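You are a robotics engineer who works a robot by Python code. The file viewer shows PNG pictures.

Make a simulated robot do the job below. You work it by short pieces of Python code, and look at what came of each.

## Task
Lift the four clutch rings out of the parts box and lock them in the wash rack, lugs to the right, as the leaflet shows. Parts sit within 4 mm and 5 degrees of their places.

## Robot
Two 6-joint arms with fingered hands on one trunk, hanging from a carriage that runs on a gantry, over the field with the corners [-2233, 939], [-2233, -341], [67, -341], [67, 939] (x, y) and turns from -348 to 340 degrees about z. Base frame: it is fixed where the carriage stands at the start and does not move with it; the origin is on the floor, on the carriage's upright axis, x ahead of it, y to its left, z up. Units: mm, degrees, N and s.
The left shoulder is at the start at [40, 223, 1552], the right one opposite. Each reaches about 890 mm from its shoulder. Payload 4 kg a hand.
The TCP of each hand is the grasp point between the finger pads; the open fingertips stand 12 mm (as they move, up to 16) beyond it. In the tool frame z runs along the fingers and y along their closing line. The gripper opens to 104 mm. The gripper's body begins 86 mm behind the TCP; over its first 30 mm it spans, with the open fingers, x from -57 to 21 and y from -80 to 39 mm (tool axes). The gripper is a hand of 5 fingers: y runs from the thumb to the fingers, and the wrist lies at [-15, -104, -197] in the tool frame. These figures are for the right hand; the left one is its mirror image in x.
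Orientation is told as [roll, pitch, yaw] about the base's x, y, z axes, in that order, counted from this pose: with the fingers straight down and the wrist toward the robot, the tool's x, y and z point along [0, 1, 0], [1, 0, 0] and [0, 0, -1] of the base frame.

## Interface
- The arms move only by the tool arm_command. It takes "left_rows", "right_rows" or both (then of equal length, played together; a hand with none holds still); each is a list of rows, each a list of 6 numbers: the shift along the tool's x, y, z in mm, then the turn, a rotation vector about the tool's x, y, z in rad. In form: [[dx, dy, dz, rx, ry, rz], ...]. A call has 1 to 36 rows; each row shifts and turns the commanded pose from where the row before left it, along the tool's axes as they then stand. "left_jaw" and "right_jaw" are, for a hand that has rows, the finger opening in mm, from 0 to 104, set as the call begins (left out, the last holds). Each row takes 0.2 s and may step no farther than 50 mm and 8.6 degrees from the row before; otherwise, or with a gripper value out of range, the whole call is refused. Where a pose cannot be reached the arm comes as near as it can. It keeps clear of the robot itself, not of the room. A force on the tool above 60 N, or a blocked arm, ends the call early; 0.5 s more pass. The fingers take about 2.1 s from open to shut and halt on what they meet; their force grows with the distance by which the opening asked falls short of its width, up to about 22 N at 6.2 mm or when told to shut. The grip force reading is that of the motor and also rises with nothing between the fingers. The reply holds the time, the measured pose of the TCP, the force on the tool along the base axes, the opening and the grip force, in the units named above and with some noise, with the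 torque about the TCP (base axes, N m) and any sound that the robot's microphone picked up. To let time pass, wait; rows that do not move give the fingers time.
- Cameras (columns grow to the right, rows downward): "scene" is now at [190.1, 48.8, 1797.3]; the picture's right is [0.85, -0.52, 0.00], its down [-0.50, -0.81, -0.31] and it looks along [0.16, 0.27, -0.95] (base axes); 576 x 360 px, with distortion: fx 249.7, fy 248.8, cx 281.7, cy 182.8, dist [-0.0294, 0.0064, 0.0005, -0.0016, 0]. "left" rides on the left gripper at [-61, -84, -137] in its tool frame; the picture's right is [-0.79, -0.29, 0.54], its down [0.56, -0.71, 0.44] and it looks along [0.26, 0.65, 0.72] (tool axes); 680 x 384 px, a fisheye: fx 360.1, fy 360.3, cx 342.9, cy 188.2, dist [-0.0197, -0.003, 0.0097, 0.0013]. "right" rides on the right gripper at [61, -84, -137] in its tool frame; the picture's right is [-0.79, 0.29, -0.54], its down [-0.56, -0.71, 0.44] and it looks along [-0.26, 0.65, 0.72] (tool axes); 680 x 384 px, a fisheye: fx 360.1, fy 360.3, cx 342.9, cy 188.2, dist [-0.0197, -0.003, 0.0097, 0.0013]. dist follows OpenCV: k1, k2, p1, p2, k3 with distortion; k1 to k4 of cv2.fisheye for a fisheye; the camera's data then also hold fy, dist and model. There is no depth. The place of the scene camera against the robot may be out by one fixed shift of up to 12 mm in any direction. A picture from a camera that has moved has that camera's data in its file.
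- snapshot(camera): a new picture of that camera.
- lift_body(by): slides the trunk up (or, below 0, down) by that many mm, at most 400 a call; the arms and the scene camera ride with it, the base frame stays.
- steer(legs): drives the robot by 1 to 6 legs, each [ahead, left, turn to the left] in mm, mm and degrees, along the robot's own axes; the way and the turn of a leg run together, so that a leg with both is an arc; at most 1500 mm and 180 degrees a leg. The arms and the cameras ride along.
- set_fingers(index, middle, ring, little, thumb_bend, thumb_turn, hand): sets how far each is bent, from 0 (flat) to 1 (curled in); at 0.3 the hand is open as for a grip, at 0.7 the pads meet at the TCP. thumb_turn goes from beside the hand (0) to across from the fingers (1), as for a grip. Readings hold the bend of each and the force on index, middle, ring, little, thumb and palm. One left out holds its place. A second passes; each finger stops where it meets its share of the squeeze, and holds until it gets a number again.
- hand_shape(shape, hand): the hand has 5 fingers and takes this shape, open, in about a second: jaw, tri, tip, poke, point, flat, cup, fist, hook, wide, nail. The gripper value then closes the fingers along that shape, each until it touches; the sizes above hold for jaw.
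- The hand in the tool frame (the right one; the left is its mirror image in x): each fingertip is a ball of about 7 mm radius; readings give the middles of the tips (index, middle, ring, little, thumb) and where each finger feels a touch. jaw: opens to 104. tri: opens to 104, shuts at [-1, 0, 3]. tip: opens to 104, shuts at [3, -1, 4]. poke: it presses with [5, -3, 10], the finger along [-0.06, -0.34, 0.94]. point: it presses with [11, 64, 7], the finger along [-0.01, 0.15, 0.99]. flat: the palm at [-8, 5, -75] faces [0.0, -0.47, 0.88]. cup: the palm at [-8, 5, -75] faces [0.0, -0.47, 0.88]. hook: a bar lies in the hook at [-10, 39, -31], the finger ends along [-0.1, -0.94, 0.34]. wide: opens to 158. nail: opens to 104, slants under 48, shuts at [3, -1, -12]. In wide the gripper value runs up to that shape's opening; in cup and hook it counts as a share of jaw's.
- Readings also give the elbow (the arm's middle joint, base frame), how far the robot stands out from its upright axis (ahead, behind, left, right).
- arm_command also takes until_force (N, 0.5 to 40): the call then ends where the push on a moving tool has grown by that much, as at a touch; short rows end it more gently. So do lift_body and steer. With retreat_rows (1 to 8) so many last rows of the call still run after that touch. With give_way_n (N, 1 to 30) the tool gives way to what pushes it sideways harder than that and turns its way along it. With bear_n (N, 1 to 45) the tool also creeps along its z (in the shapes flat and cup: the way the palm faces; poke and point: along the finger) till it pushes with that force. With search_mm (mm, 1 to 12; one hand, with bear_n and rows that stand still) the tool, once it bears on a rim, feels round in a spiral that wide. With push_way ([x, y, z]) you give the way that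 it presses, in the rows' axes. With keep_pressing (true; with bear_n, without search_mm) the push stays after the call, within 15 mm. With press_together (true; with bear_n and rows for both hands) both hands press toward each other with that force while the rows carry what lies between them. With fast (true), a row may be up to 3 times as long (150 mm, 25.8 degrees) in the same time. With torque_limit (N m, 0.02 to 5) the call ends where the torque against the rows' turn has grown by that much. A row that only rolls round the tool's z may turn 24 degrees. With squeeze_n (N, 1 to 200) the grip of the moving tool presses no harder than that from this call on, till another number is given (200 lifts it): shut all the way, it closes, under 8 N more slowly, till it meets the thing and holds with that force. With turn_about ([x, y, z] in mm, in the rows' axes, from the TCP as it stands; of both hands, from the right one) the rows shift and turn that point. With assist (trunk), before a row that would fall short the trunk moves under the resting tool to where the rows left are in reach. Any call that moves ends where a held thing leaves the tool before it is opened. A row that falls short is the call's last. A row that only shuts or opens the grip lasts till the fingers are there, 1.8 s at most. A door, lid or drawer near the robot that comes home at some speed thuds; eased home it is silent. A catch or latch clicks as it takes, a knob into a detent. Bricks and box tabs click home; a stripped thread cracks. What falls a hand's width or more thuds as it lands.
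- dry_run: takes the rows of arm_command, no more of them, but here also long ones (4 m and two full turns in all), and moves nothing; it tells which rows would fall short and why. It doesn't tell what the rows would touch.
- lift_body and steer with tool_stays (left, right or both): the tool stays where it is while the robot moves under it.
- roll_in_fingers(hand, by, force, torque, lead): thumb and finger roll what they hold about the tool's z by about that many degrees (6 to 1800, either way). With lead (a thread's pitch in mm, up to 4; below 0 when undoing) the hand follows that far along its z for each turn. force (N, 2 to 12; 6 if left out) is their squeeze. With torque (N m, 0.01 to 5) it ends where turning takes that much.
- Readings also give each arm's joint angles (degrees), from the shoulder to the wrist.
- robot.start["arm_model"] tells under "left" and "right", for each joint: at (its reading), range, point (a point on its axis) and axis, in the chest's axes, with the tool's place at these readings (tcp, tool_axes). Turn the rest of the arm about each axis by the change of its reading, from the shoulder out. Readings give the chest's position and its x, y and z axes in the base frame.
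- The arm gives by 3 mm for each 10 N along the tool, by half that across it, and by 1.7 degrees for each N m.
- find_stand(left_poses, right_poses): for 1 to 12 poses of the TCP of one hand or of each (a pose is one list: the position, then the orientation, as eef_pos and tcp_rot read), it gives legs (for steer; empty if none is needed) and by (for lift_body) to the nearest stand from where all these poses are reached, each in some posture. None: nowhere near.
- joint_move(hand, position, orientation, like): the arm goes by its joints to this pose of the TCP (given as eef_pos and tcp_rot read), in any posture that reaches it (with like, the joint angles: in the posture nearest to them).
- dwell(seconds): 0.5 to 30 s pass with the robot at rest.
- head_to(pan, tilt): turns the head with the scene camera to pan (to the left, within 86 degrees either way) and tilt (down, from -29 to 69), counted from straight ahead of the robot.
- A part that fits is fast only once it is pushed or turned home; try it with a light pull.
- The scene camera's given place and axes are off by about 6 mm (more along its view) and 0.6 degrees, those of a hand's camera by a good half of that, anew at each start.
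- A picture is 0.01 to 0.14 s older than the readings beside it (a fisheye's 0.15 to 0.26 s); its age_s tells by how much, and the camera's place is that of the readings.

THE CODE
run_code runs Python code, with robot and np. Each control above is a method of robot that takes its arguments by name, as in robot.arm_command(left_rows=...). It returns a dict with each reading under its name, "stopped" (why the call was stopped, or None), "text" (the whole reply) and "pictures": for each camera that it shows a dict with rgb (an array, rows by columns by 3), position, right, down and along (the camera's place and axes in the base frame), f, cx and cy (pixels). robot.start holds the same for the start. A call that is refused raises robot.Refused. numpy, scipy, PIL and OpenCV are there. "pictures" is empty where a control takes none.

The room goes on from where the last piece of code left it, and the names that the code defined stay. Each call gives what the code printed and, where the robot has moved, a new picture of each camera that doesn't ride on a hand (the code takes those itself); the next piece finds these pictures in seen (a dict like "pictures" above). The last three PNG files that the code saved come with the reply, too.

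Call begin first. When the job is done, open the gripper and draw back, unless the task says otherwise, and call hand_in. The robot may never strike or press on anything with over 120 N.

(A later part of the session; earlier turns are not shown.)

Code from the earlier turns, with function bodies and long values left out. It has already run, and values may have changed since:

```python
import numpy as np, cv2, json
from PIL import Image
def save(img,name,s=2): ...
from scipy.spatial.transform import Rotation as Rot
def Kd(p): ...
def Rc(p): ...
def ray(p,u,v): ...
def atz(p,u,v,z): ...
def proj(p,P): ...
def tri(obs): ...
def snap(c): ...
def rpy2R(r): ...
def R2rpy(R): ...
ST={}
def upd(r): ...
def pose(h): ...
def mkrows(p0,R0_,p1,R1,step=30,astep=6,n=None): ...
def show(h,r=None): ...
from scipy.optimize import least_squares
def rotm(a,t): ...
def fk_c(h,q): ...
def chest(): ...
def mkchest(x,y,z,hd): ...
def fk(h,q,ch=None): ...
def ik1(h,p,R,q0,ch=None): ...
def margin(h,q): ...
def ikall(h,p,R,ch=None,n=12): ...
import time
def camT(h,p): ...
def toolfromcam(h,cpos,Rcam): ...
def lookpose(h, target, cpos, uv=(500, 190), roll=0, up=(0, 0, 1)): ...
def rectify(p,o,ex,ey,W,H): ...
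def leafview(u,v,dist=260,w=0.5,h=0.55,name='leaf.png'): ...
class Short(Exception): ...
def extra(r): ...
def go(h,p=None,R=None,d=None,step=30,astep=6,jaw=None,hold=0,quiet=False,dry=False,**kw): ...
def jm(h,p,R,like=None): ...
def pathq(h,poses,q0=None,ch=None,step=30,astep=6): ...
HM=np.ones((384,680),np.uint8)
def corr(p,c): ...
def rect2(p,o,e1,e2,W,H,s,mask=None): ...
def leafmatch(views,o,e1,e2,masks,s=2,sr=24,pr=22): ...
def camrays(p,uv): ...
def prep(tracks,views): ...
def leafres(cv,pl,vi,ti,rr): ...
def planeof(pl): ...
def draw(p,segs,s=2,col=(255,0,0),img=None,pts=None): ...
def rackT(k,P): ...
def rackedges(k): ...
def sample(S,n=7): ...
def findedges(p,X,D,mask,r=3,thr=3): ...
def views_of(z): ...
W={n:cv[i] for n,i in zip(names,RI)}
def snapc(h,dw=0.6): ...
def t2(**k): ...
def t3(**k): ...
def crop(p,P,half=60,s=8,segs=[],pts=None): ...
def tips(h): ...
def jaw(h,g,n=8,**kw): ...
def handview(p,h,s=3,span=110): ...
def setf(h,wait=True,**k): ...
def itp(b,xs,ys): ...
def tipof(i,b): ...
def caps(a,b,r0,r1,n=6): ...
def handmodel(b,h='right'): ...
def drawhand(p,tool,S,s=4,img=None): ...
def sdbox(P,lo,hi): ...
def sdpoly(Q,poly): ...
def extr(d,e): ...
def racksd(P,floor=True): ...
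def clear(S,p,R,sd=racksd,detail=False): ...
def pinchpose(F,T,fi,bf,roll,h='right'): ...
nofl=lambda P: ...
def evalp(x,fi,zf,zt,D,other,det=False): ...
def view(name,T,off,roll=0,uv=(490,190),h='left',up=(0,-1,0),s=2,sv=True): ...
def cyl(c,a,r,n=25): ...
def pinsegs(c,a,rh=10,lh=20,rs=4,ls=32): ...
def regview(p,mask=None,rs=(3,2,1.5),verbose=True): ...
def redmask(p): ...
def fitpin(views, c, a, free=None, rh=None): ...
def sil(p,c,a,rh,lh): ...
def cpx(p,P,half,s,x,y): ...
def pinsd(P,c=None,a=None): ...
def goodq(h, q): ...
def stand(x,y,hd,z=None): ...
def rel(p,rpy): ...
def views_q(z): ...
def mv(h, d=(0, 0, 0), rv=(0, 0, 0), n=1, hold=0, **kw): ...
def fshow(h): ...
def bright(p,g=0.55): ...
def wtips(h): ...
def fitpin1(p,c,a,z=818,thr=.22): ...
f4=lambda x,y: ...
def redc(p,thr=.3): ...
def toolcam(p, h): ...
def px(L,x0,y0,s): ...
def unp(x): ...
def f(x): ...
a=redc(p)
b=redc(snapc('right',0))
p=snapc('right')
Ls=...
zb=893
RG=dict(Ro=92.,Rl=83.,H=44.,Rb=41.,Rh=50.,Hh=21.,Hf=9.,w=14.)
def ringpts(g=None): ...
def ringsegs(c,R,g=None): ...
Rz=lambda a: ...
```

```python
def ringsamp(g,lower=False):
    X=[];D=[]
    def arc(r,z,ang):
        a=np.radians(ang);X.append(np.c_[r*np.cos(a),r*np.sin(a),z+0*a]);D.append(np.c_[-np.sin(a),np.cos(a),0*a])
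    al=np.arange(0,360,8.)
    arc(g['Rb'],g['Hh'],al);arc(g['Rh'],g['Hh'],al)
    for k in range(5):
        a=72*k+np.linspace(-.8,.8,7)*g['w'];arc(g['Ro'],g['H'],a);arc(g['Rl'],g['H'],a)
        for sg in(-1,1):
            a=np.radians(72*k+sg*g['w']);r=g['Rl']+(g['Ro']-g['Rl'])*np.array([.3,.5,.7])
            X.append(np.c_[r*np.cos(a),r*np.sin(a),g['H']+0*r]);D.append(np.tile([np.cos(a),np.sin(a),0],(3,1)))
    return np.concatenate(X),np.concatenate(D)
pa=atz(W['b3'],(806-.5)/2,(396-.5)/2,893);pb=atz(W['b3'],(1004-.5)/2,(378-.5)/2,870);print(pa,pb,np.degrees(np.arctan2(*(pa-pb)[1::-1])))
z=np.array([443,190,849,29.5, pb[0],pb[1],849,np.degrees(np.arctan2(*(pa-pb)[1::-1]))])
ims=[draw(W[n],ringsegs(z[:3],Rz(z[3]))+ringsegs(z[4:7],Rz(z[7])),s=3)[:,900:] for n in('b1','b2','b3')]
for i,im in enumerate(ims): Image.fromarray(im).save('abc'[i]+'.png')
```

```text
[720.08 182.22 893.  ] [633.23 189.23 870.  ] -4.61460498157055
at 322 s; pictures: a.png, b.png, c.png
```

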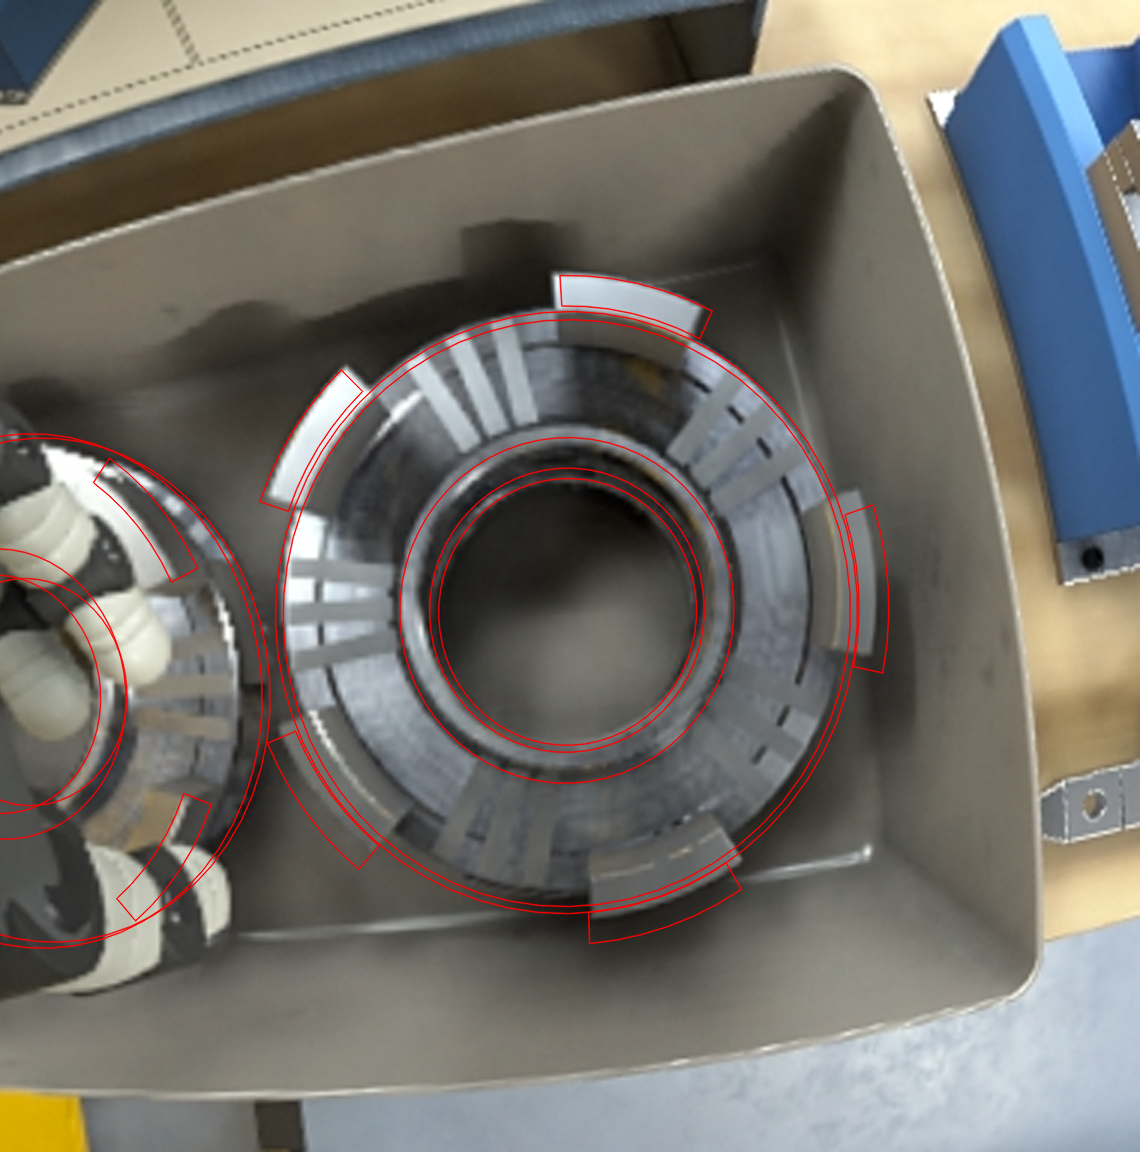

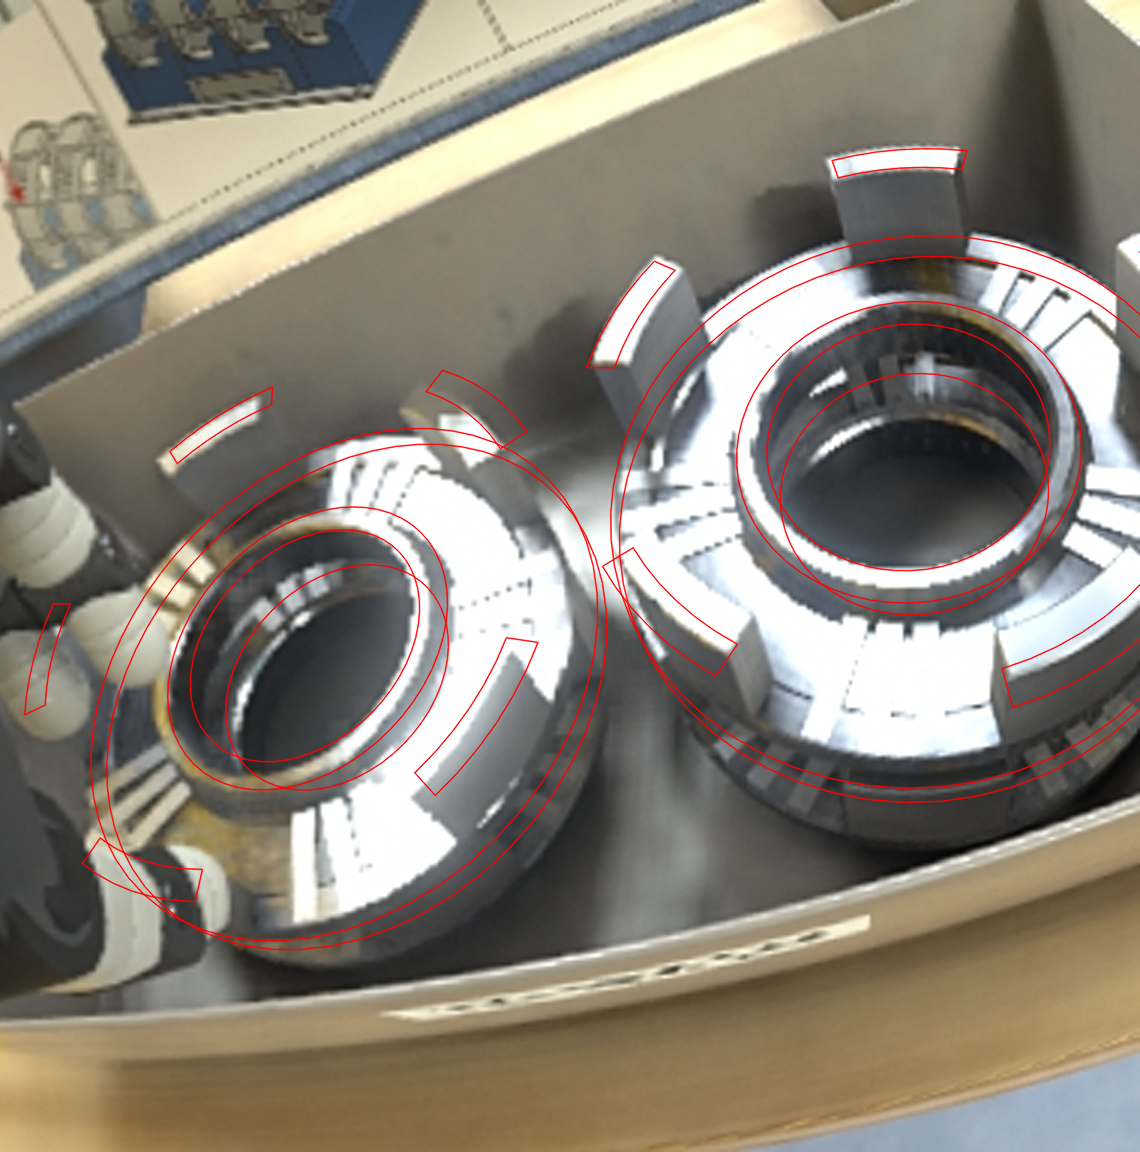

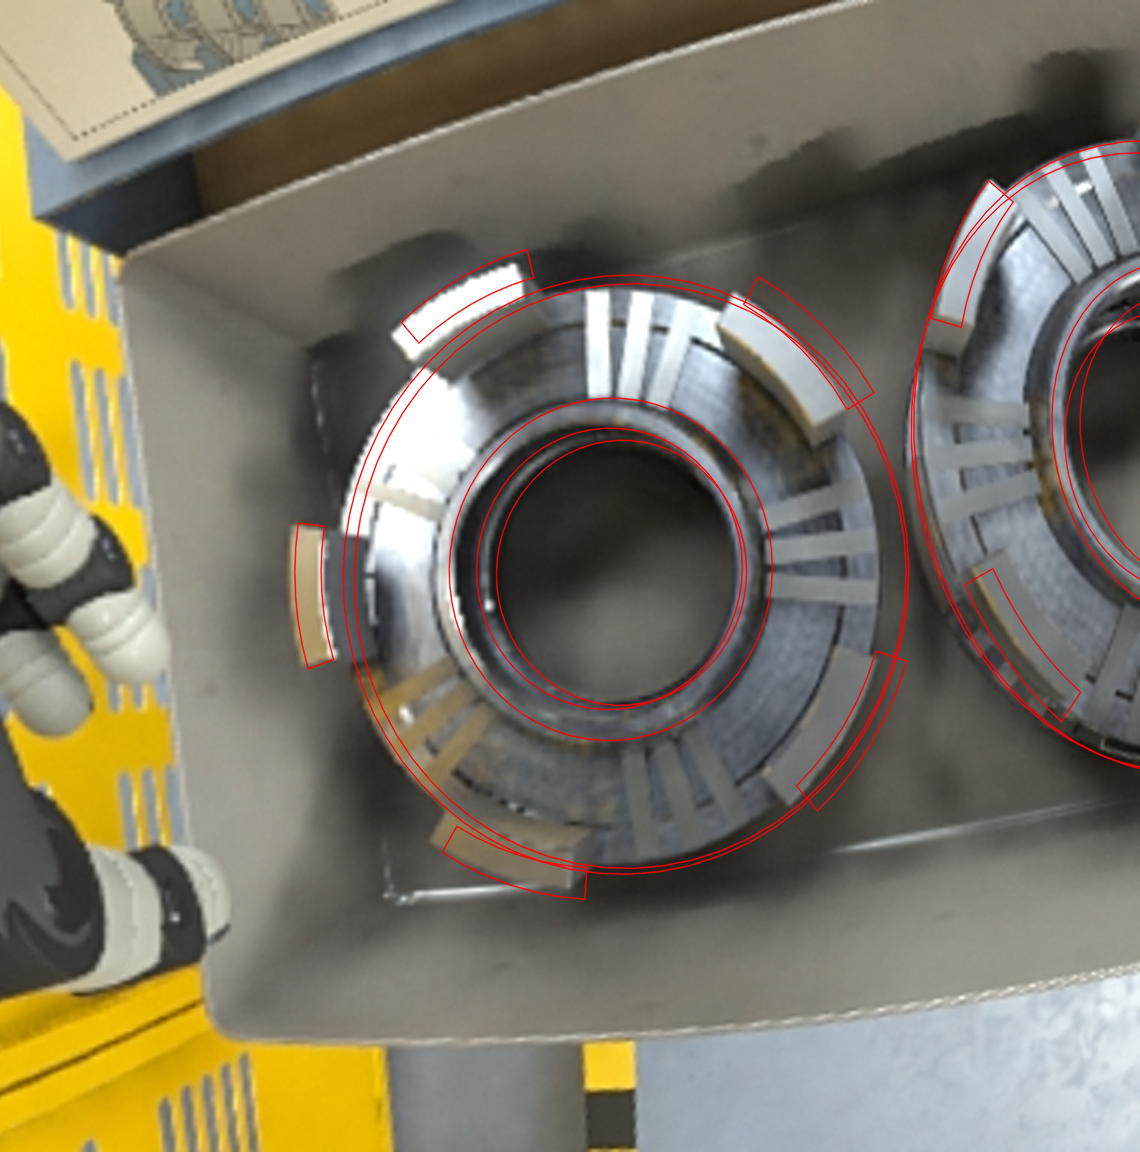

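```python
picks=[('b1',0,[(553,272),(704,308),(348,367),(268,494),(278,725),(372,852),(592,917),(741,861),(876,654),(859,491)]),
('b3',1,[(520,262),(392,335),(735,292),(847,412),(875,657),(790,806),(571,888),(431,838),(293,524),(303,665)]),
('b2',1,[(258,397),(158,464)]),('b2',0,[(828,156),(960,147),(659,257),(594,360)]),('b3',0,[(992,182),(933,314)])]
def corners(g): a=np.radians([72*k+s*g['w'] for k in range(5) for s in(-1,1)]);return np.c_[g['Ro']*np.cos(a),g['Ro']*np.sin(a),g['H']+0*a]
RG.update(Ro=87,Rl=77,Rb=43,Rh=50);z=np.array([443,187,849,30,637,191,849,-5,87,14.5])
def f(z):
    g=dict(RG,Ro=z[8],w=z[9]);out=[]
    for n,i,L in picks:
        u=proj(W[n],corners(g)@Rz(z[4*i+3]).T+z[4*i:4*i+3]);o_=px(L,900,0,3)
        j=np.linalg.norm(o_[:,None]-u[None],axis=2).argmin(1);out.append((u[j]-o_).ravel())
    return np.concatenate(out)
s=least_squares(f,z);z=s.x;print(z,np.std(s.fun));RG.update(Ro=z[8],w=z[9])
keys=['Ro','w','Rl','Rb','Rh','Hh'];z=np.r_[z[:8],[RG[k] for k in keys]];use=[('b1',0),('b2',0),('b3',0),('b2',1),('b3',1)]
def mod(z,i):
    X,D=ringsamp(dict(RG,**dict(zip(keys,z[8:]))));R=Rz(z[4*i+3]);return X@R.T+z[4*i:4*i+3],D@R.T
for r_ in(3,2,1.5):
    E=[findedges(W[n],*mod(z,i),HM,r=r_) for n,i in use]
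    def f(z):
        out=np.concatenate([(((proj(W[n],mod(z,i)[0])-u)*nn).sum(1))[ok] for (n,i),(u,nn,ok) in zip(use,E)]);return np.sign(out)*np.sqrt(np.log1p((out/.6)**2))*.6
    z=least_squares(f,z,x_scale='jac').x;print(z)
RG.update(dict(zip(keys,z[8:])));RG['Rf']=90
RA=(z[:3].copy(),z[3]);RBb=(z[4:7].copy(),z[7])
def ringpts(g=None):
    g=g or RG;S=[];t=np.radians(np.arange(0,361,6.))
    c=lambda r,z,t=t:np.c_[r*np.cos(t),r*np.sin(t),z+0*t]
    S+=[c(g['Rf'],0),c(g['Rf'],g['Hf']),c(g['Rb'],g['Hh']),c(g['Rh'],g['Hh']),c(g['Rb'],0)]
    for k in range(5):
        a=np.radians(72*k+np.linspace(-g['w'],g['w'],7));o_=c(g['Ro'],g['H'],a);i_=c(g['Rl'],g['H'],a[::-1]);S.append(np.r_[o_,i_,o_[:1]])
    return S
ims=[draw(W[n],ringsegs(z[:3],Rz(z[3]))+ringsegs(z[4:7],Rz(z[7])),s=3)[:,900:] for n in('b1','b2','b3')]
for i,im in enumerate(ims): Image.fromarray(im).save('abc'[i]+'.png')
```

```text
[442.42 186.33 849.49  30.19 638.3  189.15 848.59  -4.86  88.52  14.38] 0.7471021469866
[442.74 186.11 849.04  30.26 638.28 189.2  849.45  -4.79  88.61  14.41
  77.25  44.2   49.51  20.67]
[442.77 186.07 848.87  30.26 638.29 189.31 849.56  -4.8   88.63  14.39
  77.31  44.42  49.47  20.83]
[442.77 186.05 848.95  30.25 638.31 189.31 849.61  -4.8   88.59  14.38
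  77.31  44.46  49.47  20.79]
at 322 s; pictures: a.png, b.png, c.png
```

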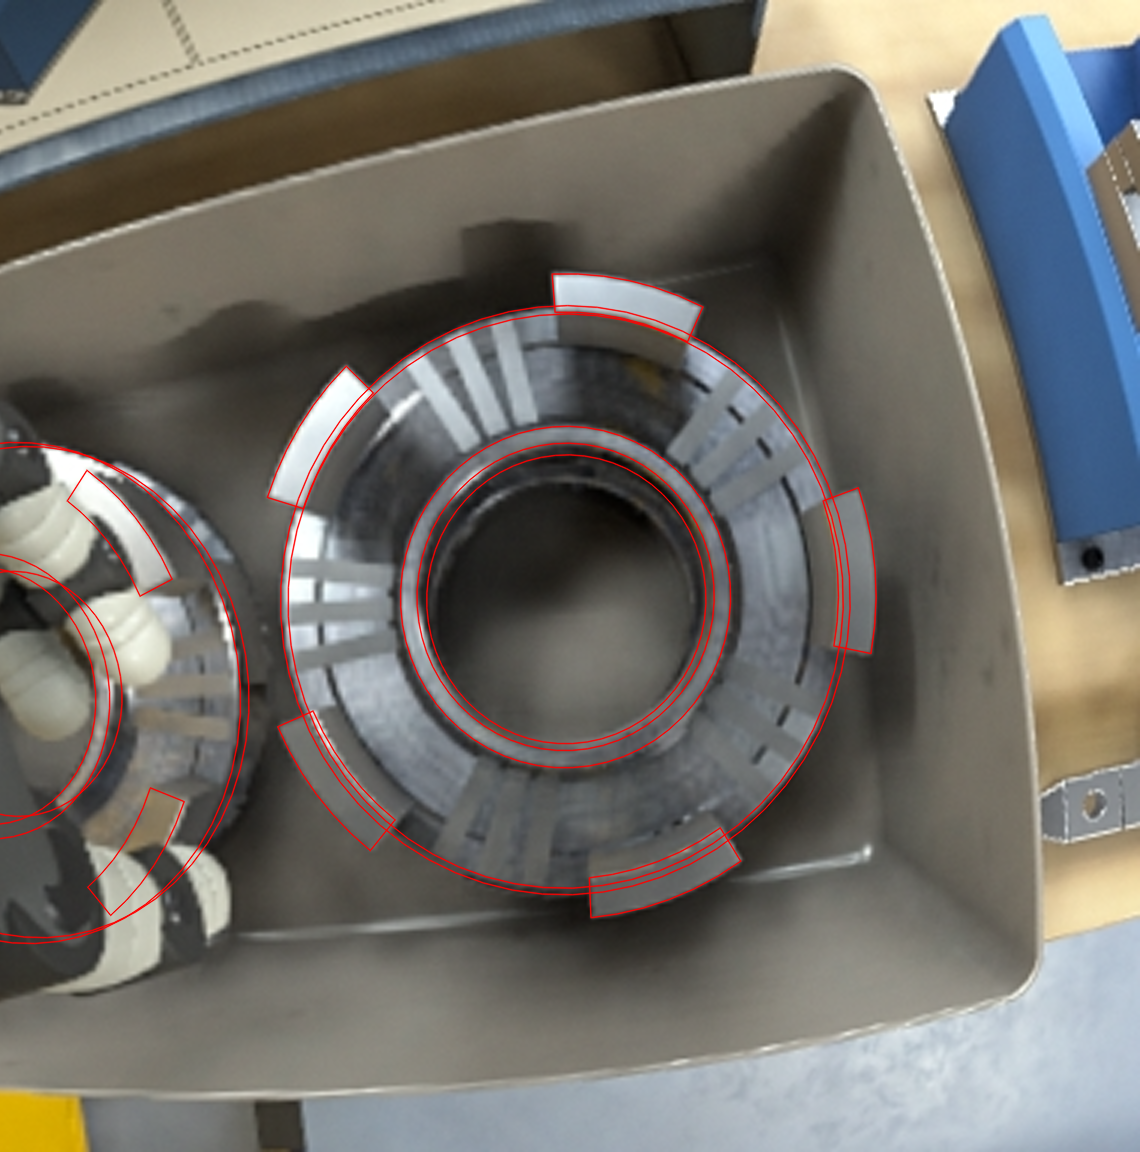

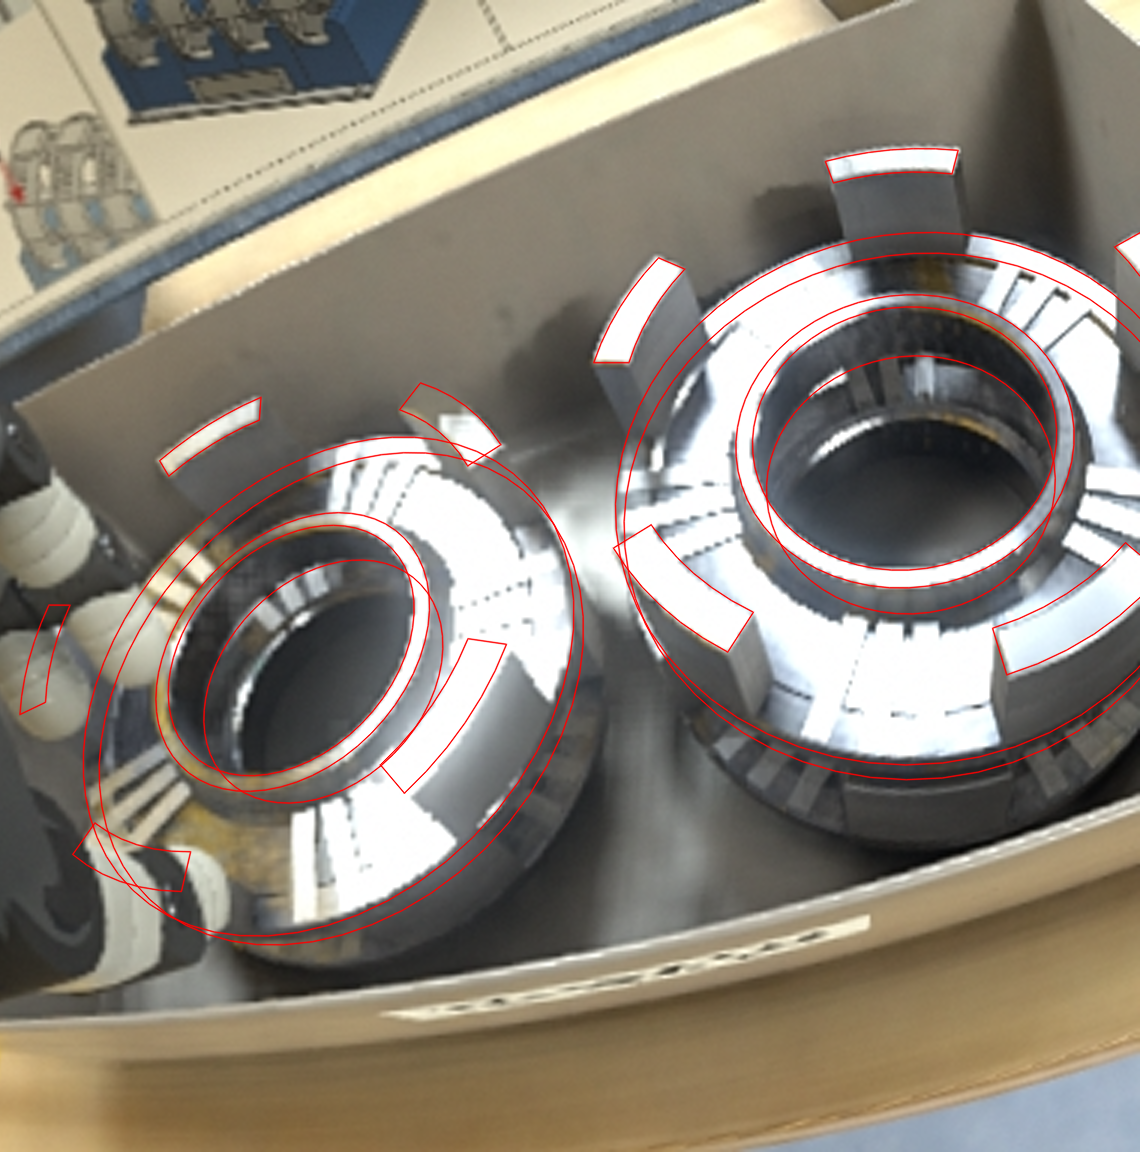

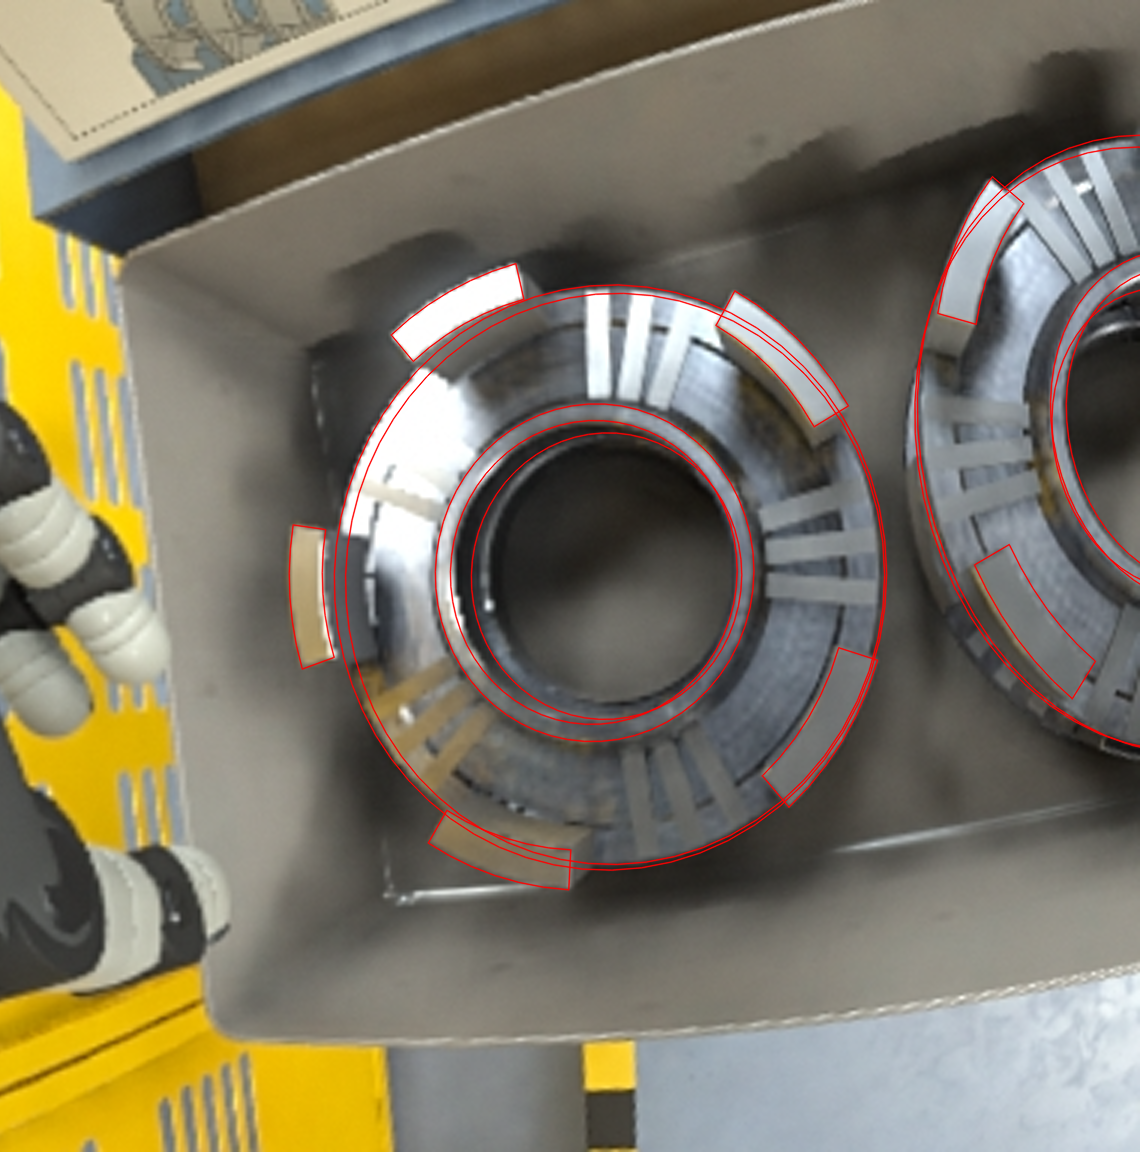

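```python
RG['Rf']=88.6
RPL=np.stack([[0,-1,0],[0,0,-1],[1,0,0.]],1);print(R2rpy(RPL))
Ppl=np.array([215,118,971.])
for h in('left','right'):
  out=[]
  for hd in(-135,-110,-90,-70,-45,0):
    best=[]
    for lat in(-100,0,100,200):
      for fw in(300,400,480):
        for cz in(1400,1500):
            sg=1 if h=='left' else -1
            wr=Ppl+RPL@[15*sg,-104,-197];A=rotm([0,0,1],np.radians(hd));c=wr-A@[fw,sg*(223+lat),0];c[2]=cz
            if c[0]>60 or c[1]>930: continue
            for q0 in([0,20,0,70,-60,-70,90],[0,20,0,70,-60,-70,-90],[0,20,0,70,60,-70,-90],[0,20,0,70,60,-70,90]):
                q,e=ik1(h,Ppl,RPL,q0,(c,A))
                if e<1: best.append((goodq(h,q),hd,c.round(),q.round()));break
    best.sort(key=lambda t:-t[0])
    for b in best[:2]: print(h,*b)
```

```text
solution.py:74: UserWarning: Gimbal lock detected. Setting third angle to zero since it is not possible to uniquely determine all angles.
[180.  90.   0.]
left 13.100515718192007 -135 [  58.  742. 1500.] [ 29.  14.   0.  28. -29. -92. -47.]
left 13.019813750330968 -135 [   2.  685. 1500.] [   9.   16.    0.   58.  -24. -102.  -50.]
left 31.769375834521185 -110 [-243.  624. 1500.] [  9.  17.   0.  56. -34. -83. -65.]
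left 27.874856286728956 -110 [-277.  530. 1500.] [-10.  21.   0.  76. -28. -87. -63.]
left 43.66209192369034 -90 [-405.  403. 1500.] [-10.  21.   0.  75. -34. -71. -74.]
left 39.886018513855525 -90 [-405.  503. 1500.] [  9.  17.   0.  55. -39. -67. -76.]
left 44.94117341369186 -70 [-516.  334. 1400.] [   4.   22.    0.   79.  -30.  -68. -100.]
left 44.440409312847066 -70 [-482.  240. 1500.] [-10.  21.   0.  74. -37. -55. -84.]
left 46.152681939248524 -45 [-493.   16. 1400.] [ -16.   29.    0.   98.  -21.  -52. -110.]
left 44.41549138412312 -45 [-564.   87. 1400.] [   4.   21.    0.   81.  -22.  -50. -120.]
left 19.15349882042753 0 [-462. -320. 1500.] [ 26.  14.   0.  46.  36. -22. 153.]
left 13.765263738597355 0 [-282. -220. 1500.] [ -11.   24.    0.   84. -150.   20.   -7.]
right 1.8837218902060515 -70 [  -3.  551. 1400.] [   4.   -9.    0.   85. -137.   73.  -78.]
right 1.4859533005646748 -70 [  31.  457. 1500.] [ -11.   -9.    0.   81. -131.   61.  -95.]
right 43.8826761586503 -45 [  34.  715. 1500.] [  6.  21.   0.  76.  69. -55. 111.]
right 43.749068310634016 -45 [ -22.  772. 1400.] [ 18.  21.   0.  79.  62. -64. 124.]
right 19.020001322535478 0 [-462.  556. 1500.] [ 26.  14.   0.  46.  36. -22. 153.]
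right 13.77041833084067 0 [-282.  456. 1500.] [ -11.   24.    0.   84. -150.   20.   -7.]
at 322 s; pictures: none, as the robot has not moved
```

```python
def ringsd(P,c,R):
    L=(P-c)@R;r=np.hypot(L[:,0],L[:,1]);Q=np.c_[r,L[:,2]]
    d=sdpoly(Q,[(44.5,0),(88.6,0),(88.6,9),(44.5,9)]);d=np.minimum(d,sdpoly(Q,[(44.5,0),(52,0),(49.5,21),(44.5,21)]))
    a=np.abs((np.degrees(np.arctan2(L[:,1],L[:,0]))+36)%72-36)
    return np.minimum(d,extr(sdpoly(Q,[(77.3,0),(88.6,0),(88.6,44),(77.3,44)]),r*np.sin(np.radians(a-14.4))))
def boxsd(P):
    t=np.clip((P[:,2]-804)/106,0,1);hx=203+t*17;hy=107+t*20
    e=np.maximum(np.abs(P[:,0]-542.5)-hx,np.abs(P[:,1]-186.5)-hy)
    ex_=np.abs(P[:,0]-542.5)-hx;ey_=np.abs(P[:,1]-186.5)-hy;e=np.where((ex_>0)&(ey_>0),np.hypot(ex_,ey_),e)
    return np.minimum(extr(np.abs(e)-1.5,P[:,2]-910),np.where(e<0,P[:,2]-804.5,P[:,2]-800))
def leafsd(P):
    return np.minimum(extr(sdpoly(P[:,1:],[(30,905),(-128,1185),(-180,905)]),np.abs(P[:,0]-562)-225),sdbox(P,(330,-180,790),(795,35,910)))
def envsd(P): return np.minimum.reduce([racksd(P),boxsd(P),leafsd(P),1130-P[:,0]])
def grasp(c,phi,zf=15,alpha=7,bf=.525,h='left'):
    u=-np.array([np.cos(np.radians(phi)),np.sin(np.radians(phi)),0])
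    R=rpy2R([0,-alpha,phi+180]);f=(tipof(0,bf)+tipof(1,bf))/2*[-1 if h=='left' else 1,1,1]
    return c-u*36.4+[0,0,zf]-R@f,R
pg,Rg=grasp(RA[0],102.25);print(pg,clear(handmodel([.49,.49,.95,.96,.49],'left'),pg,Rg,lambda P:ringsd(P,RA[0],Rz(RA[1])),True))
def flipR(Rg,phi,ang): return Rot.from_rotvec(np.radians(ang)*np.array([np.sin(np.radians(phi)),-np.cos(np.radians(phi)),0])).as_matrix()@Rg
print(flipR(Rg,102.25,90).round(2))
def searchpick(c,phi,h='left',hds=(-90,-75,-60,-45,-30),top=4):
    pg,Rg=grasp(c,phi,h=h);out=[];u=-np.array([np.cos(np.radians(phi)),np.sin(np.radians(phi)),0])
    for hd in hds:
      for cx in(60,-60):
        for cy in(200,300,400,500,600):
          for cz in(1400,1500):
            ch=mkchest(cx,cy,cz,hd);yr=(phi+180-hd+180)%360-180
            q,e=ik1(h,pg,Rg,[0,20,0,70,0,-60,-yr],ch)
            if e>1: continue
            m=goodq(h,q);qs=[q.round()]
            if m<5: continue
            for dz,an,du in((80,0,0),(130,30,0),(180,60,0),(230,90,0)):
                q,e=ik1(h,np.r_[(pg+u*du)[:2],max(pg[2],860)+dz],flipR(Rg,phi,an),q,ch)
                m=min(m,goodq(h,q)) if e<1 else -99
                if m<0: break
            if m>0: out.append((round(m,1),hd,cx,cy,cz,qs[0],q.round()))
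    out.sort(key=lambda t:-t[0])
    for t in out[:top]: print(phi,*t)
t0=time.time()
for phi in(102.25,30.25): searchpick(RA[0],phi)
print(time.time()-t0)
```

```text
[427.99 250.75 864.28] {'index': 4.1, 'middle': 4.2, 'ring': 3.4, 'little': 19.5, 'thumb': 4.5, 'palm': 44.8, 'wrist': 78.4}
[[ 0.98  0.03 -0.21]
 [ 0.21 -0.12  0.97]
 [-0.   -0.99 -0.12]]
30.25 6.9 -75 -60 400 1500 [  10.   39.    0.   43.   86.  -81. -119.] [   1.   10.    0.   97.  -37. -108.  -85.]
30.25 0.7 -90 60 600 1500 [  5.  34.   0.  59.  84. -67. -96.] [  19.    3.    0.   76.  -41. -114.  -72.]
9.665553331375122
at 322 s; pictures: none, as the robot has not moved
```

```python
def ringspheres():
    t=np.radians(np.arange(0,360,10.));L=[np.c_[84*np.cos(t),84*np.sin(t),4.5+0*t,4.6+0*t]]
    a=np.radians([72*k+d for k in range(5) for d in(-11,0,11)])
    for z_ in(22,38.5): L.append(np.c_[83*np.cos(a),83*np.sin(a),z_+0*a,5.6+0*a])
    return np.concatenate(L)
RS=ringspheres()
def inhand(c,phi,pg,Rg): return Rg.T@(c-pg),Rg.T@Rz(phi)
def ringclear(p,R,ih,sd=envsd):
    return (sd((RS[:,:3]@ih[1].T+ih[0])@R.T+p)-RS[:,3]).min()
def flippath(pg,Rg,phi,dyaw,pend,zl=935,n=6):
    p1=np.r_[pg[:2],zl];out=[(p1,Rg)]
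    for i in range(1,n+1):
        t=i/n;p=p1+(pend-p1)*t;p[2]=p1[2]+(pend[2]-p1[2])*np.sin(t*np.pi/2)
        out.append((p,Rz(dyaw*t)@flipR(Rg,phi,90*t)))
    return out
def searchpick(c,phi,h='left',hds=(-105,-90,-75,-60,-45,-30),top=3,cxs=(60,-60),cys=(300,400,500,600),czs=(1450,1550,1620)):
    pg,Rg=grasp(c,phi,h=h);out=[]
    for hd in hds:
      for cx in cxs:
        for cy in cys:
          for cz in czs:
            ch=mkchest(cx,cy,cz,hd);yr=(phi+180-hd+180)%360-180
            q0,e=ik1(h,pg,Rg,[0,20,0,70,0,-60,np.clip(-yr*0+yr*0,-90,90)],ch)
            if e>1 or goodq(h,q0)<5: continue
            q1,e=ik1(h,np.r_[pg[:2],935],Rg,q0,ch)
            if e>1 or goodq(h,q1)<5: continue
            for ye in(-95,-125):
              for lat in(100,250):
                pend=ch[0]+ch[1]@[380,223+lat,0];pend[2]=1090;q=q1;m=min(goodq(h,q0),goodq(h,q1))
                for p,R in flippath(pg,Rg,phi,ye-yr,pend)[1:]:
                    qn,e=ik1(h,p,R,q,ch);m=min(m,goodq(h,qn)) if e<1 and np.abs(qn-q).max()<60 else -99;q=qn
                    if m<0: break
                if m>0: out.append((round(m,1),hd,cx,cy,cz,ye,lat,pend.round(),q0.round(),q.round()))
    out.sort(key=lambda t:-t[0])
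    for t in out[:top]: print(phi,*t)
    return out
t0=time.time()
for phi in(102.25,30.25): searchpick(RA[0],phi,top=6)
print(time.time()-t0)
```

```text
102.25 22.7 -60 -60 400 1620 -125 250 [ 540.  307. 1090.] [ -2.  16.   0.  56.  73. -24. -72.] [ -14.    7.    0.   90.  -39.  -55. -104.]
102.25 22.2 -60 -60 300 1620 -125 250 [ 540.  207. 1090.] [-13.  24.   0.  61.  94. -25. -86.] [ -14.    7.    0.   90.  -39.  -55. -104.]
102.25 21.6 -45 -60 300 1620 -125 250 [ 543.  366. 1090.] [  2.  15.   0.  52.  75. -35. -86.] [ -14.    7.    0.   90.  -39.  -55. -104.]
102.25 20.6 -60 -60 500 1620 -125 250 [ 540.  407. 1090.] [ 15.  10.   0.  37.  69. -22. -76.] [ -14.    7.    0.   90.  -39.  -55. -104.]
102.25 19.5 -60 -60 300 1620 -95 250 [ 540.  207. 1090.] [-13.  24.   0.  61.  94. -25. -86.] [  1.   3.   0.  75. -44. -76. -84.]
102.25 19.5 -60 -60 400 1620 -95 250 [ 540.  307. 1090.] [ -2.  16.   0.  56.  73. -24. -72.] [  1.   3.   0.  75. -44. -76. -84.]
30.25 19.9 -75 60 300 1620 -125 250 [ 615.   55. 1090.] [   0.   28.    0.   35.   88.  -69. -135.] [ -14.    7.    0.   90.  -39.  -55. -104.]
30.25 19.5 -75 60 300 1620 -95 250 [ 615.   55. 1090.] [   0.   28.    0.   35.   88.  -69. -135.] [  1.   3.   0.  75. -44. -76. -84.]
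30.25 18.3 -90 60 300 1620 -95 250 [ 533.  -80. 1090.] [ -14.   33.    0.   33.  111.  -64. -143.] [  1.   3.   0.  75. -44. -76. -84.]
30.25 18.3 -90 60 300 1620 -125 250 [ 533.  -80. 1090.] [ -14.   33.    0.   33.  111.  -64. -143.] [ -14.    7.    0.   90.  -39.  -55. -104.]
30.25 17.5 -75 60 300 1550 -125 250 [ 615.   55. 1090.] [ -20.   36.    0.   72.   92.  -65. -113.] [ -16.    9.    0.  104.  -33.  -66. -113.]
30.25 17.1 -105 60 500 1550 -125 250 [ 419.   11. 1090.] [ -26.   44.    0.   59.  122.  -51. -118.] [ -16.    9.    0.  104.  -33.  -66. -113.]
24.53419852256775
at 322 s; pictures: none, as the robot has not moved
```

```python
go('left',*rel([400,330,-400],[0,0,0]))
stand(-60,420,-60,1610)
upd(robot.head_to(pan=15,tilt=60))
upd(robot.hand_shape(shape='tri',hand='left'));jaw('left',60,squeeze_n=200);tips('left')
phi=102.25;pg,Rg=grasp(RA[0],phi)
qs,w,j=pathq('left',[(pg+[0,0,120],Rg),(pg,Rg)]);print(qs[-1].round(),w,j)
go('left',pg+[0,0,120],Rg);go('left',pg+[0,0,65],Rg)
p=snapc('left');save(draw(p,ringsegs(RA[0],Rz(RA[1]))),'a.png',1)
```

```text
left pos [451.7, 218.8, 1139.3] rot [0.0, 0.1, -79.8] F [0.2, -1.1, -0.3] M [0.01, 0.0, 0.01] gap 29.2 gf 0.1 J [-12.3, 20.9, 0.0, 130.8, 13.6, -80.0, 13.9] stopped None
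[] None
[] None
[-56.8, 421.9, -60.0] [-60.0, 420.4, 1607.2]
left pos [422.6, 239.0, 1210.0] rot [-0.1, 0.3, -59.9] F [0.3, 0.1, 0.4] M [0.0, 0.01, -0.01] gap 29.2 gf 0.1 J [-12.3, 21.5, 0.0, 131.1, 14.0, -80.4, 14.4] stopped None
right pos [-147.0, -88.7, 1209.7] rot [0.1, 0.1, -60.1] F [0.3, 0.3, -0.5] M [-0.01, 0.01, -0.01] gap 28.5 gf 0.0 J [-12.7, 22.2, 0.0, 131.2, 14.4, -79.6, 14.6] stopped None
tri gap 59.6 bend [0.47, 0.47, 0.95, 0.96, 0.47, 1.0] tips [[-8.2, 37.0, 4.1], [11.0, 38.1, 3.7], [26.3, -7.1, -54.6], [41.5, -11.0, -60.6], [-0.3, -37.7, 3.6]] ff [0.1, 0.0, 0.1, 0.0, 0.0, 0.0]
[ -2.  14.   0.  59.  64. -25. -64.] 3.3787801015597746e-12 12.888895261490731
left pos [428.5, 249.3, 983.6] rot [-0.2, -7.2, -77.7] F [1.3, 0.4, -0.2] M [0.02, -0.02, 0.01] gap 59.6 gf 0.1 J [-15.1, 17.8, 0.0, 92.7, 37.6, -36.2, -28.5] stopped None
left pos [429.4, 249.1, 929.5] rot [0.3, -7.0, -77.7] F [0.0, -0.1, -0.4] M [0.03, 0.02, 0.02] gap 59.6 gf 0.0 J [-10.6, 15.3, 0.0, 80.0, 44.0, -30.7, -39.7] stopped None
at 338 s; pictures: scene, a.png
```

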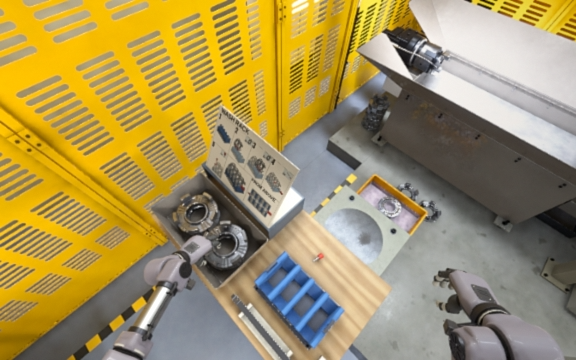

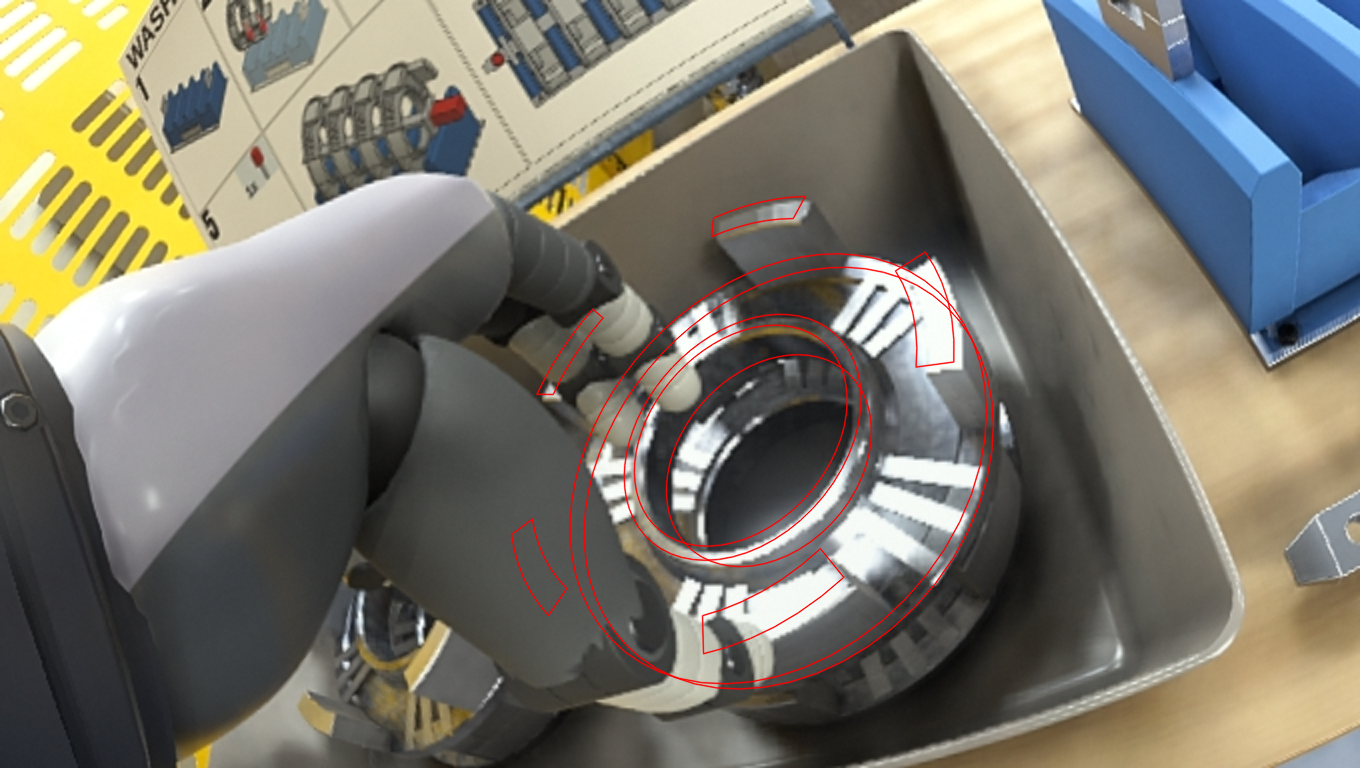

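```python
r=go('left',pg+[0,0.5,0],Rg,step=4,until_force=4);print(r['stopped']);upd(robot.dwell(seconds=.5));fshow('left')
if not r['stopped']:
    r=jaw('left',0,n=10);fshow('left');print(ST.get('left_touch'))
G0=snapc('left');save(draw(G0,ringsegs(RA[0],Rz(RA[1]))),'a.png',1)
```

```text
left pos [428.5, 249.9, 862.0] rot [0.0, -7.2, -77.6] F [0.1, -0.4, 0.2] M [-0.01, -0.01, 0.0] gap 59.6 gf 0.1 J [-0.7, 14.1, 0.0, 57.0, 66.1, -24.5, -66.3] stopped None
None
left pos [428.5, 250.0, 862.0] rot [0.0, -7.1, -77.6] F [0.5, -0.3, -0.2] M [0.01, 0.0, -0.03] gap 59.6 gf 0.1 J [-0.7, 14.1, 0.0, 57.1, 66.0, -24.5, -66.2] stopped None
   ff [0.0, 0.1, 0.0, 0.1, 0.0, 0.0] tips [[-8.2, 37.0, 4.1], [10.6, 36.9, 3.9], [26.3, -7.1, -54.6], [41.5, -11.0, -60.6], [-0.3, -37.7, 3.6]]
left pos [428.3, 249.7, 861.9] rot [-0.2, -7.0, -77.6] F [-1.4, -0.9, 1.1] M [0.1, 0.05, 0.04] gap 37.2 gf 21.7 J [-0.7, 14.1, 0.0, 57.1, 65.4, -24.5, -65.6] stopped None
   ff [11.2, 10.4, 0.0, 0.1, 20.8, 0.1] tips [[-8.1, 25.1, 4.5], [9.8, 25.1, 3.7], [26.5, -3.8, -65.8], [43.5, -7.3, -71.4], [0.1, -31.1, 3.6]]
[[-8.8, 20.7, 3.5], [11.7, 20.7, 3.3], None, None, [0.8, -26.0, 3.7]]
at 346 s; pictures: scene, a.png
```

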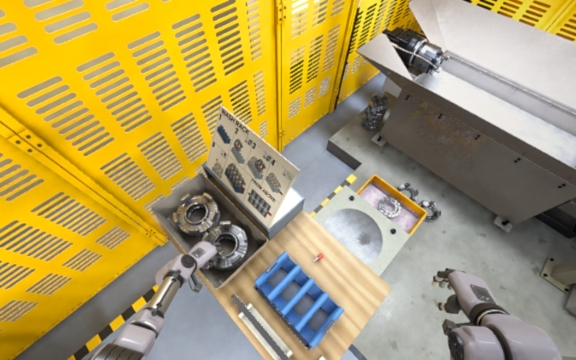

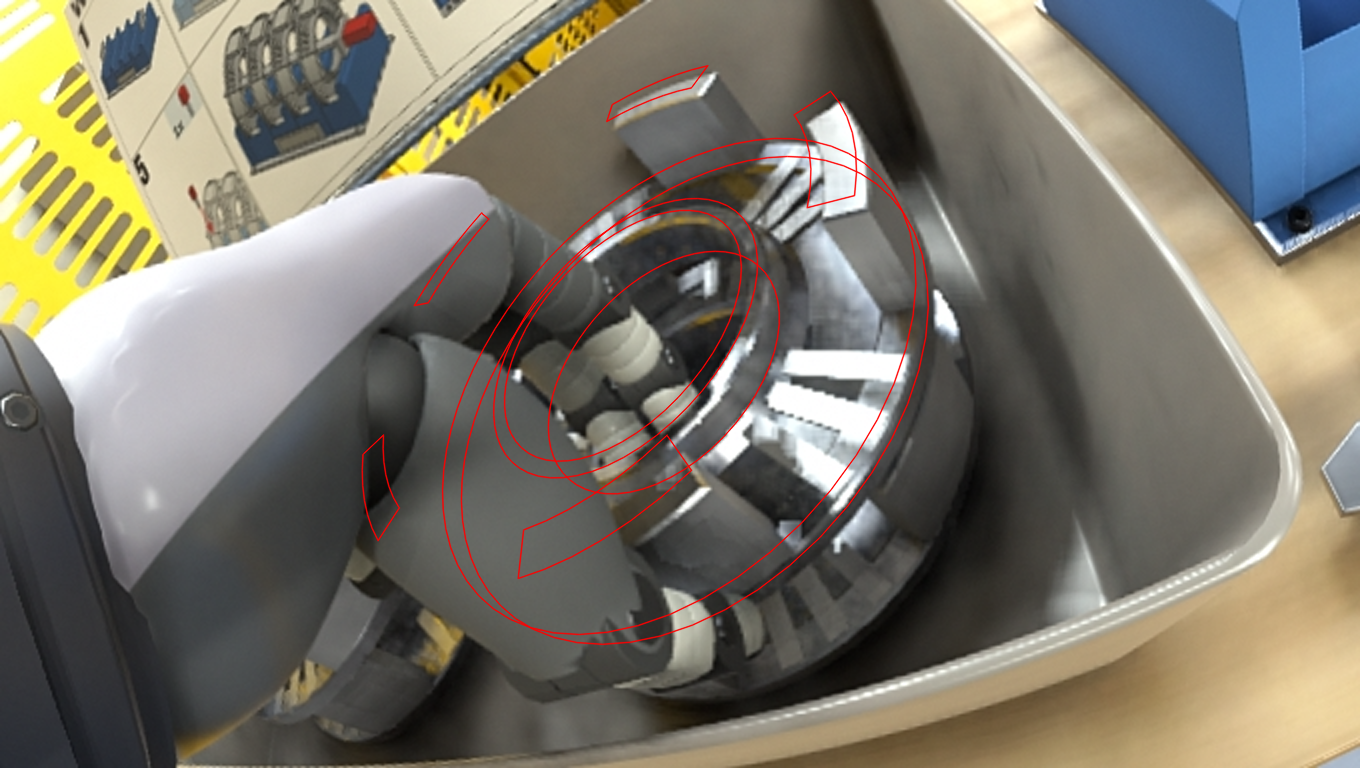

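```python
for dz in(6,6,8):
    r=mv('left',[0,0,dz],n=4,hold=3);print(r['stopped']);fshow('left')
G1=snapc('left');print(ST.get('left_touch'));save(draw(G1,ringsegs(RA[0]+[0,0,20],Rz(RA[1]))),'a.png',1)
```

```text
None
left pos [426.5, 250.6, 865.6] rot [-0.3, -6.8, -77.5] F [-0.1, 0.1, -12.6] M [0.15, 0.05, 0.09] gap 35.9 gf 21.9 J [-1.3, 14.0, 0.0, 58.4, 63.6, -24.7, -63.6] stopped None
   ff [10.7, 9.9, 0.1, 0.0, 20.2, 0.0] tips [[-8.1, 25.1, 4.5], [9.8, 25.1, 3.7], [26.5, -3.8, -65.8], [43.5, -7.3, -71.4], [0.1, -31.1, 3.6]]
None
left pos [426.1, 249.2, 874.4] rot [-0.2, -6.5, -77.5] F [0.5, -1.7, -12.7] M [0.37, 0.07, 0.12] gap 35.3 gf 21.7 J [-2.9, 13.9, 0.0, 62.1, 58.5, -25.6, -58.0] stopped None
   ff [12.3, 10.6, 0.0, 0.1, 19.4, 0.0] tips [[-7.9, 26.2, 4.7], [10.3, 26.6, 5.1], [26.5, -3.8, -65.8], [43.5, -7.3, -71.4], [0.1, -31.1, 3.6]]
None
left pos [426.4, 250.3, 881.6] rot [-0.1, -6.3, -77.5] F [1.8, -1.5, -15.0] M [0.45, 0.1, 0.07] gap 35.2 gf 22.0 J [-4.2, 14.0, 0.0, 64.9, 55.5, -26.3, -54.5] stopped None
   ff [13.3, 11.1, 0.1, 0.0, 20.1, 0.0] tips [[-7.9, 26.2, 4.7], [10.3, 26.6, 5.1], [26.5, -3.8, -65.8], [43.5, -7.3, -71.4], [0.1, -31.1, 3.6]]
[[-9.1, 21.5, 4.2], [11.8, 21.8, 3.8], None, None, [0.8, -26.0, 4.2]]
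at 351 s; pictures: scene, a.png
```

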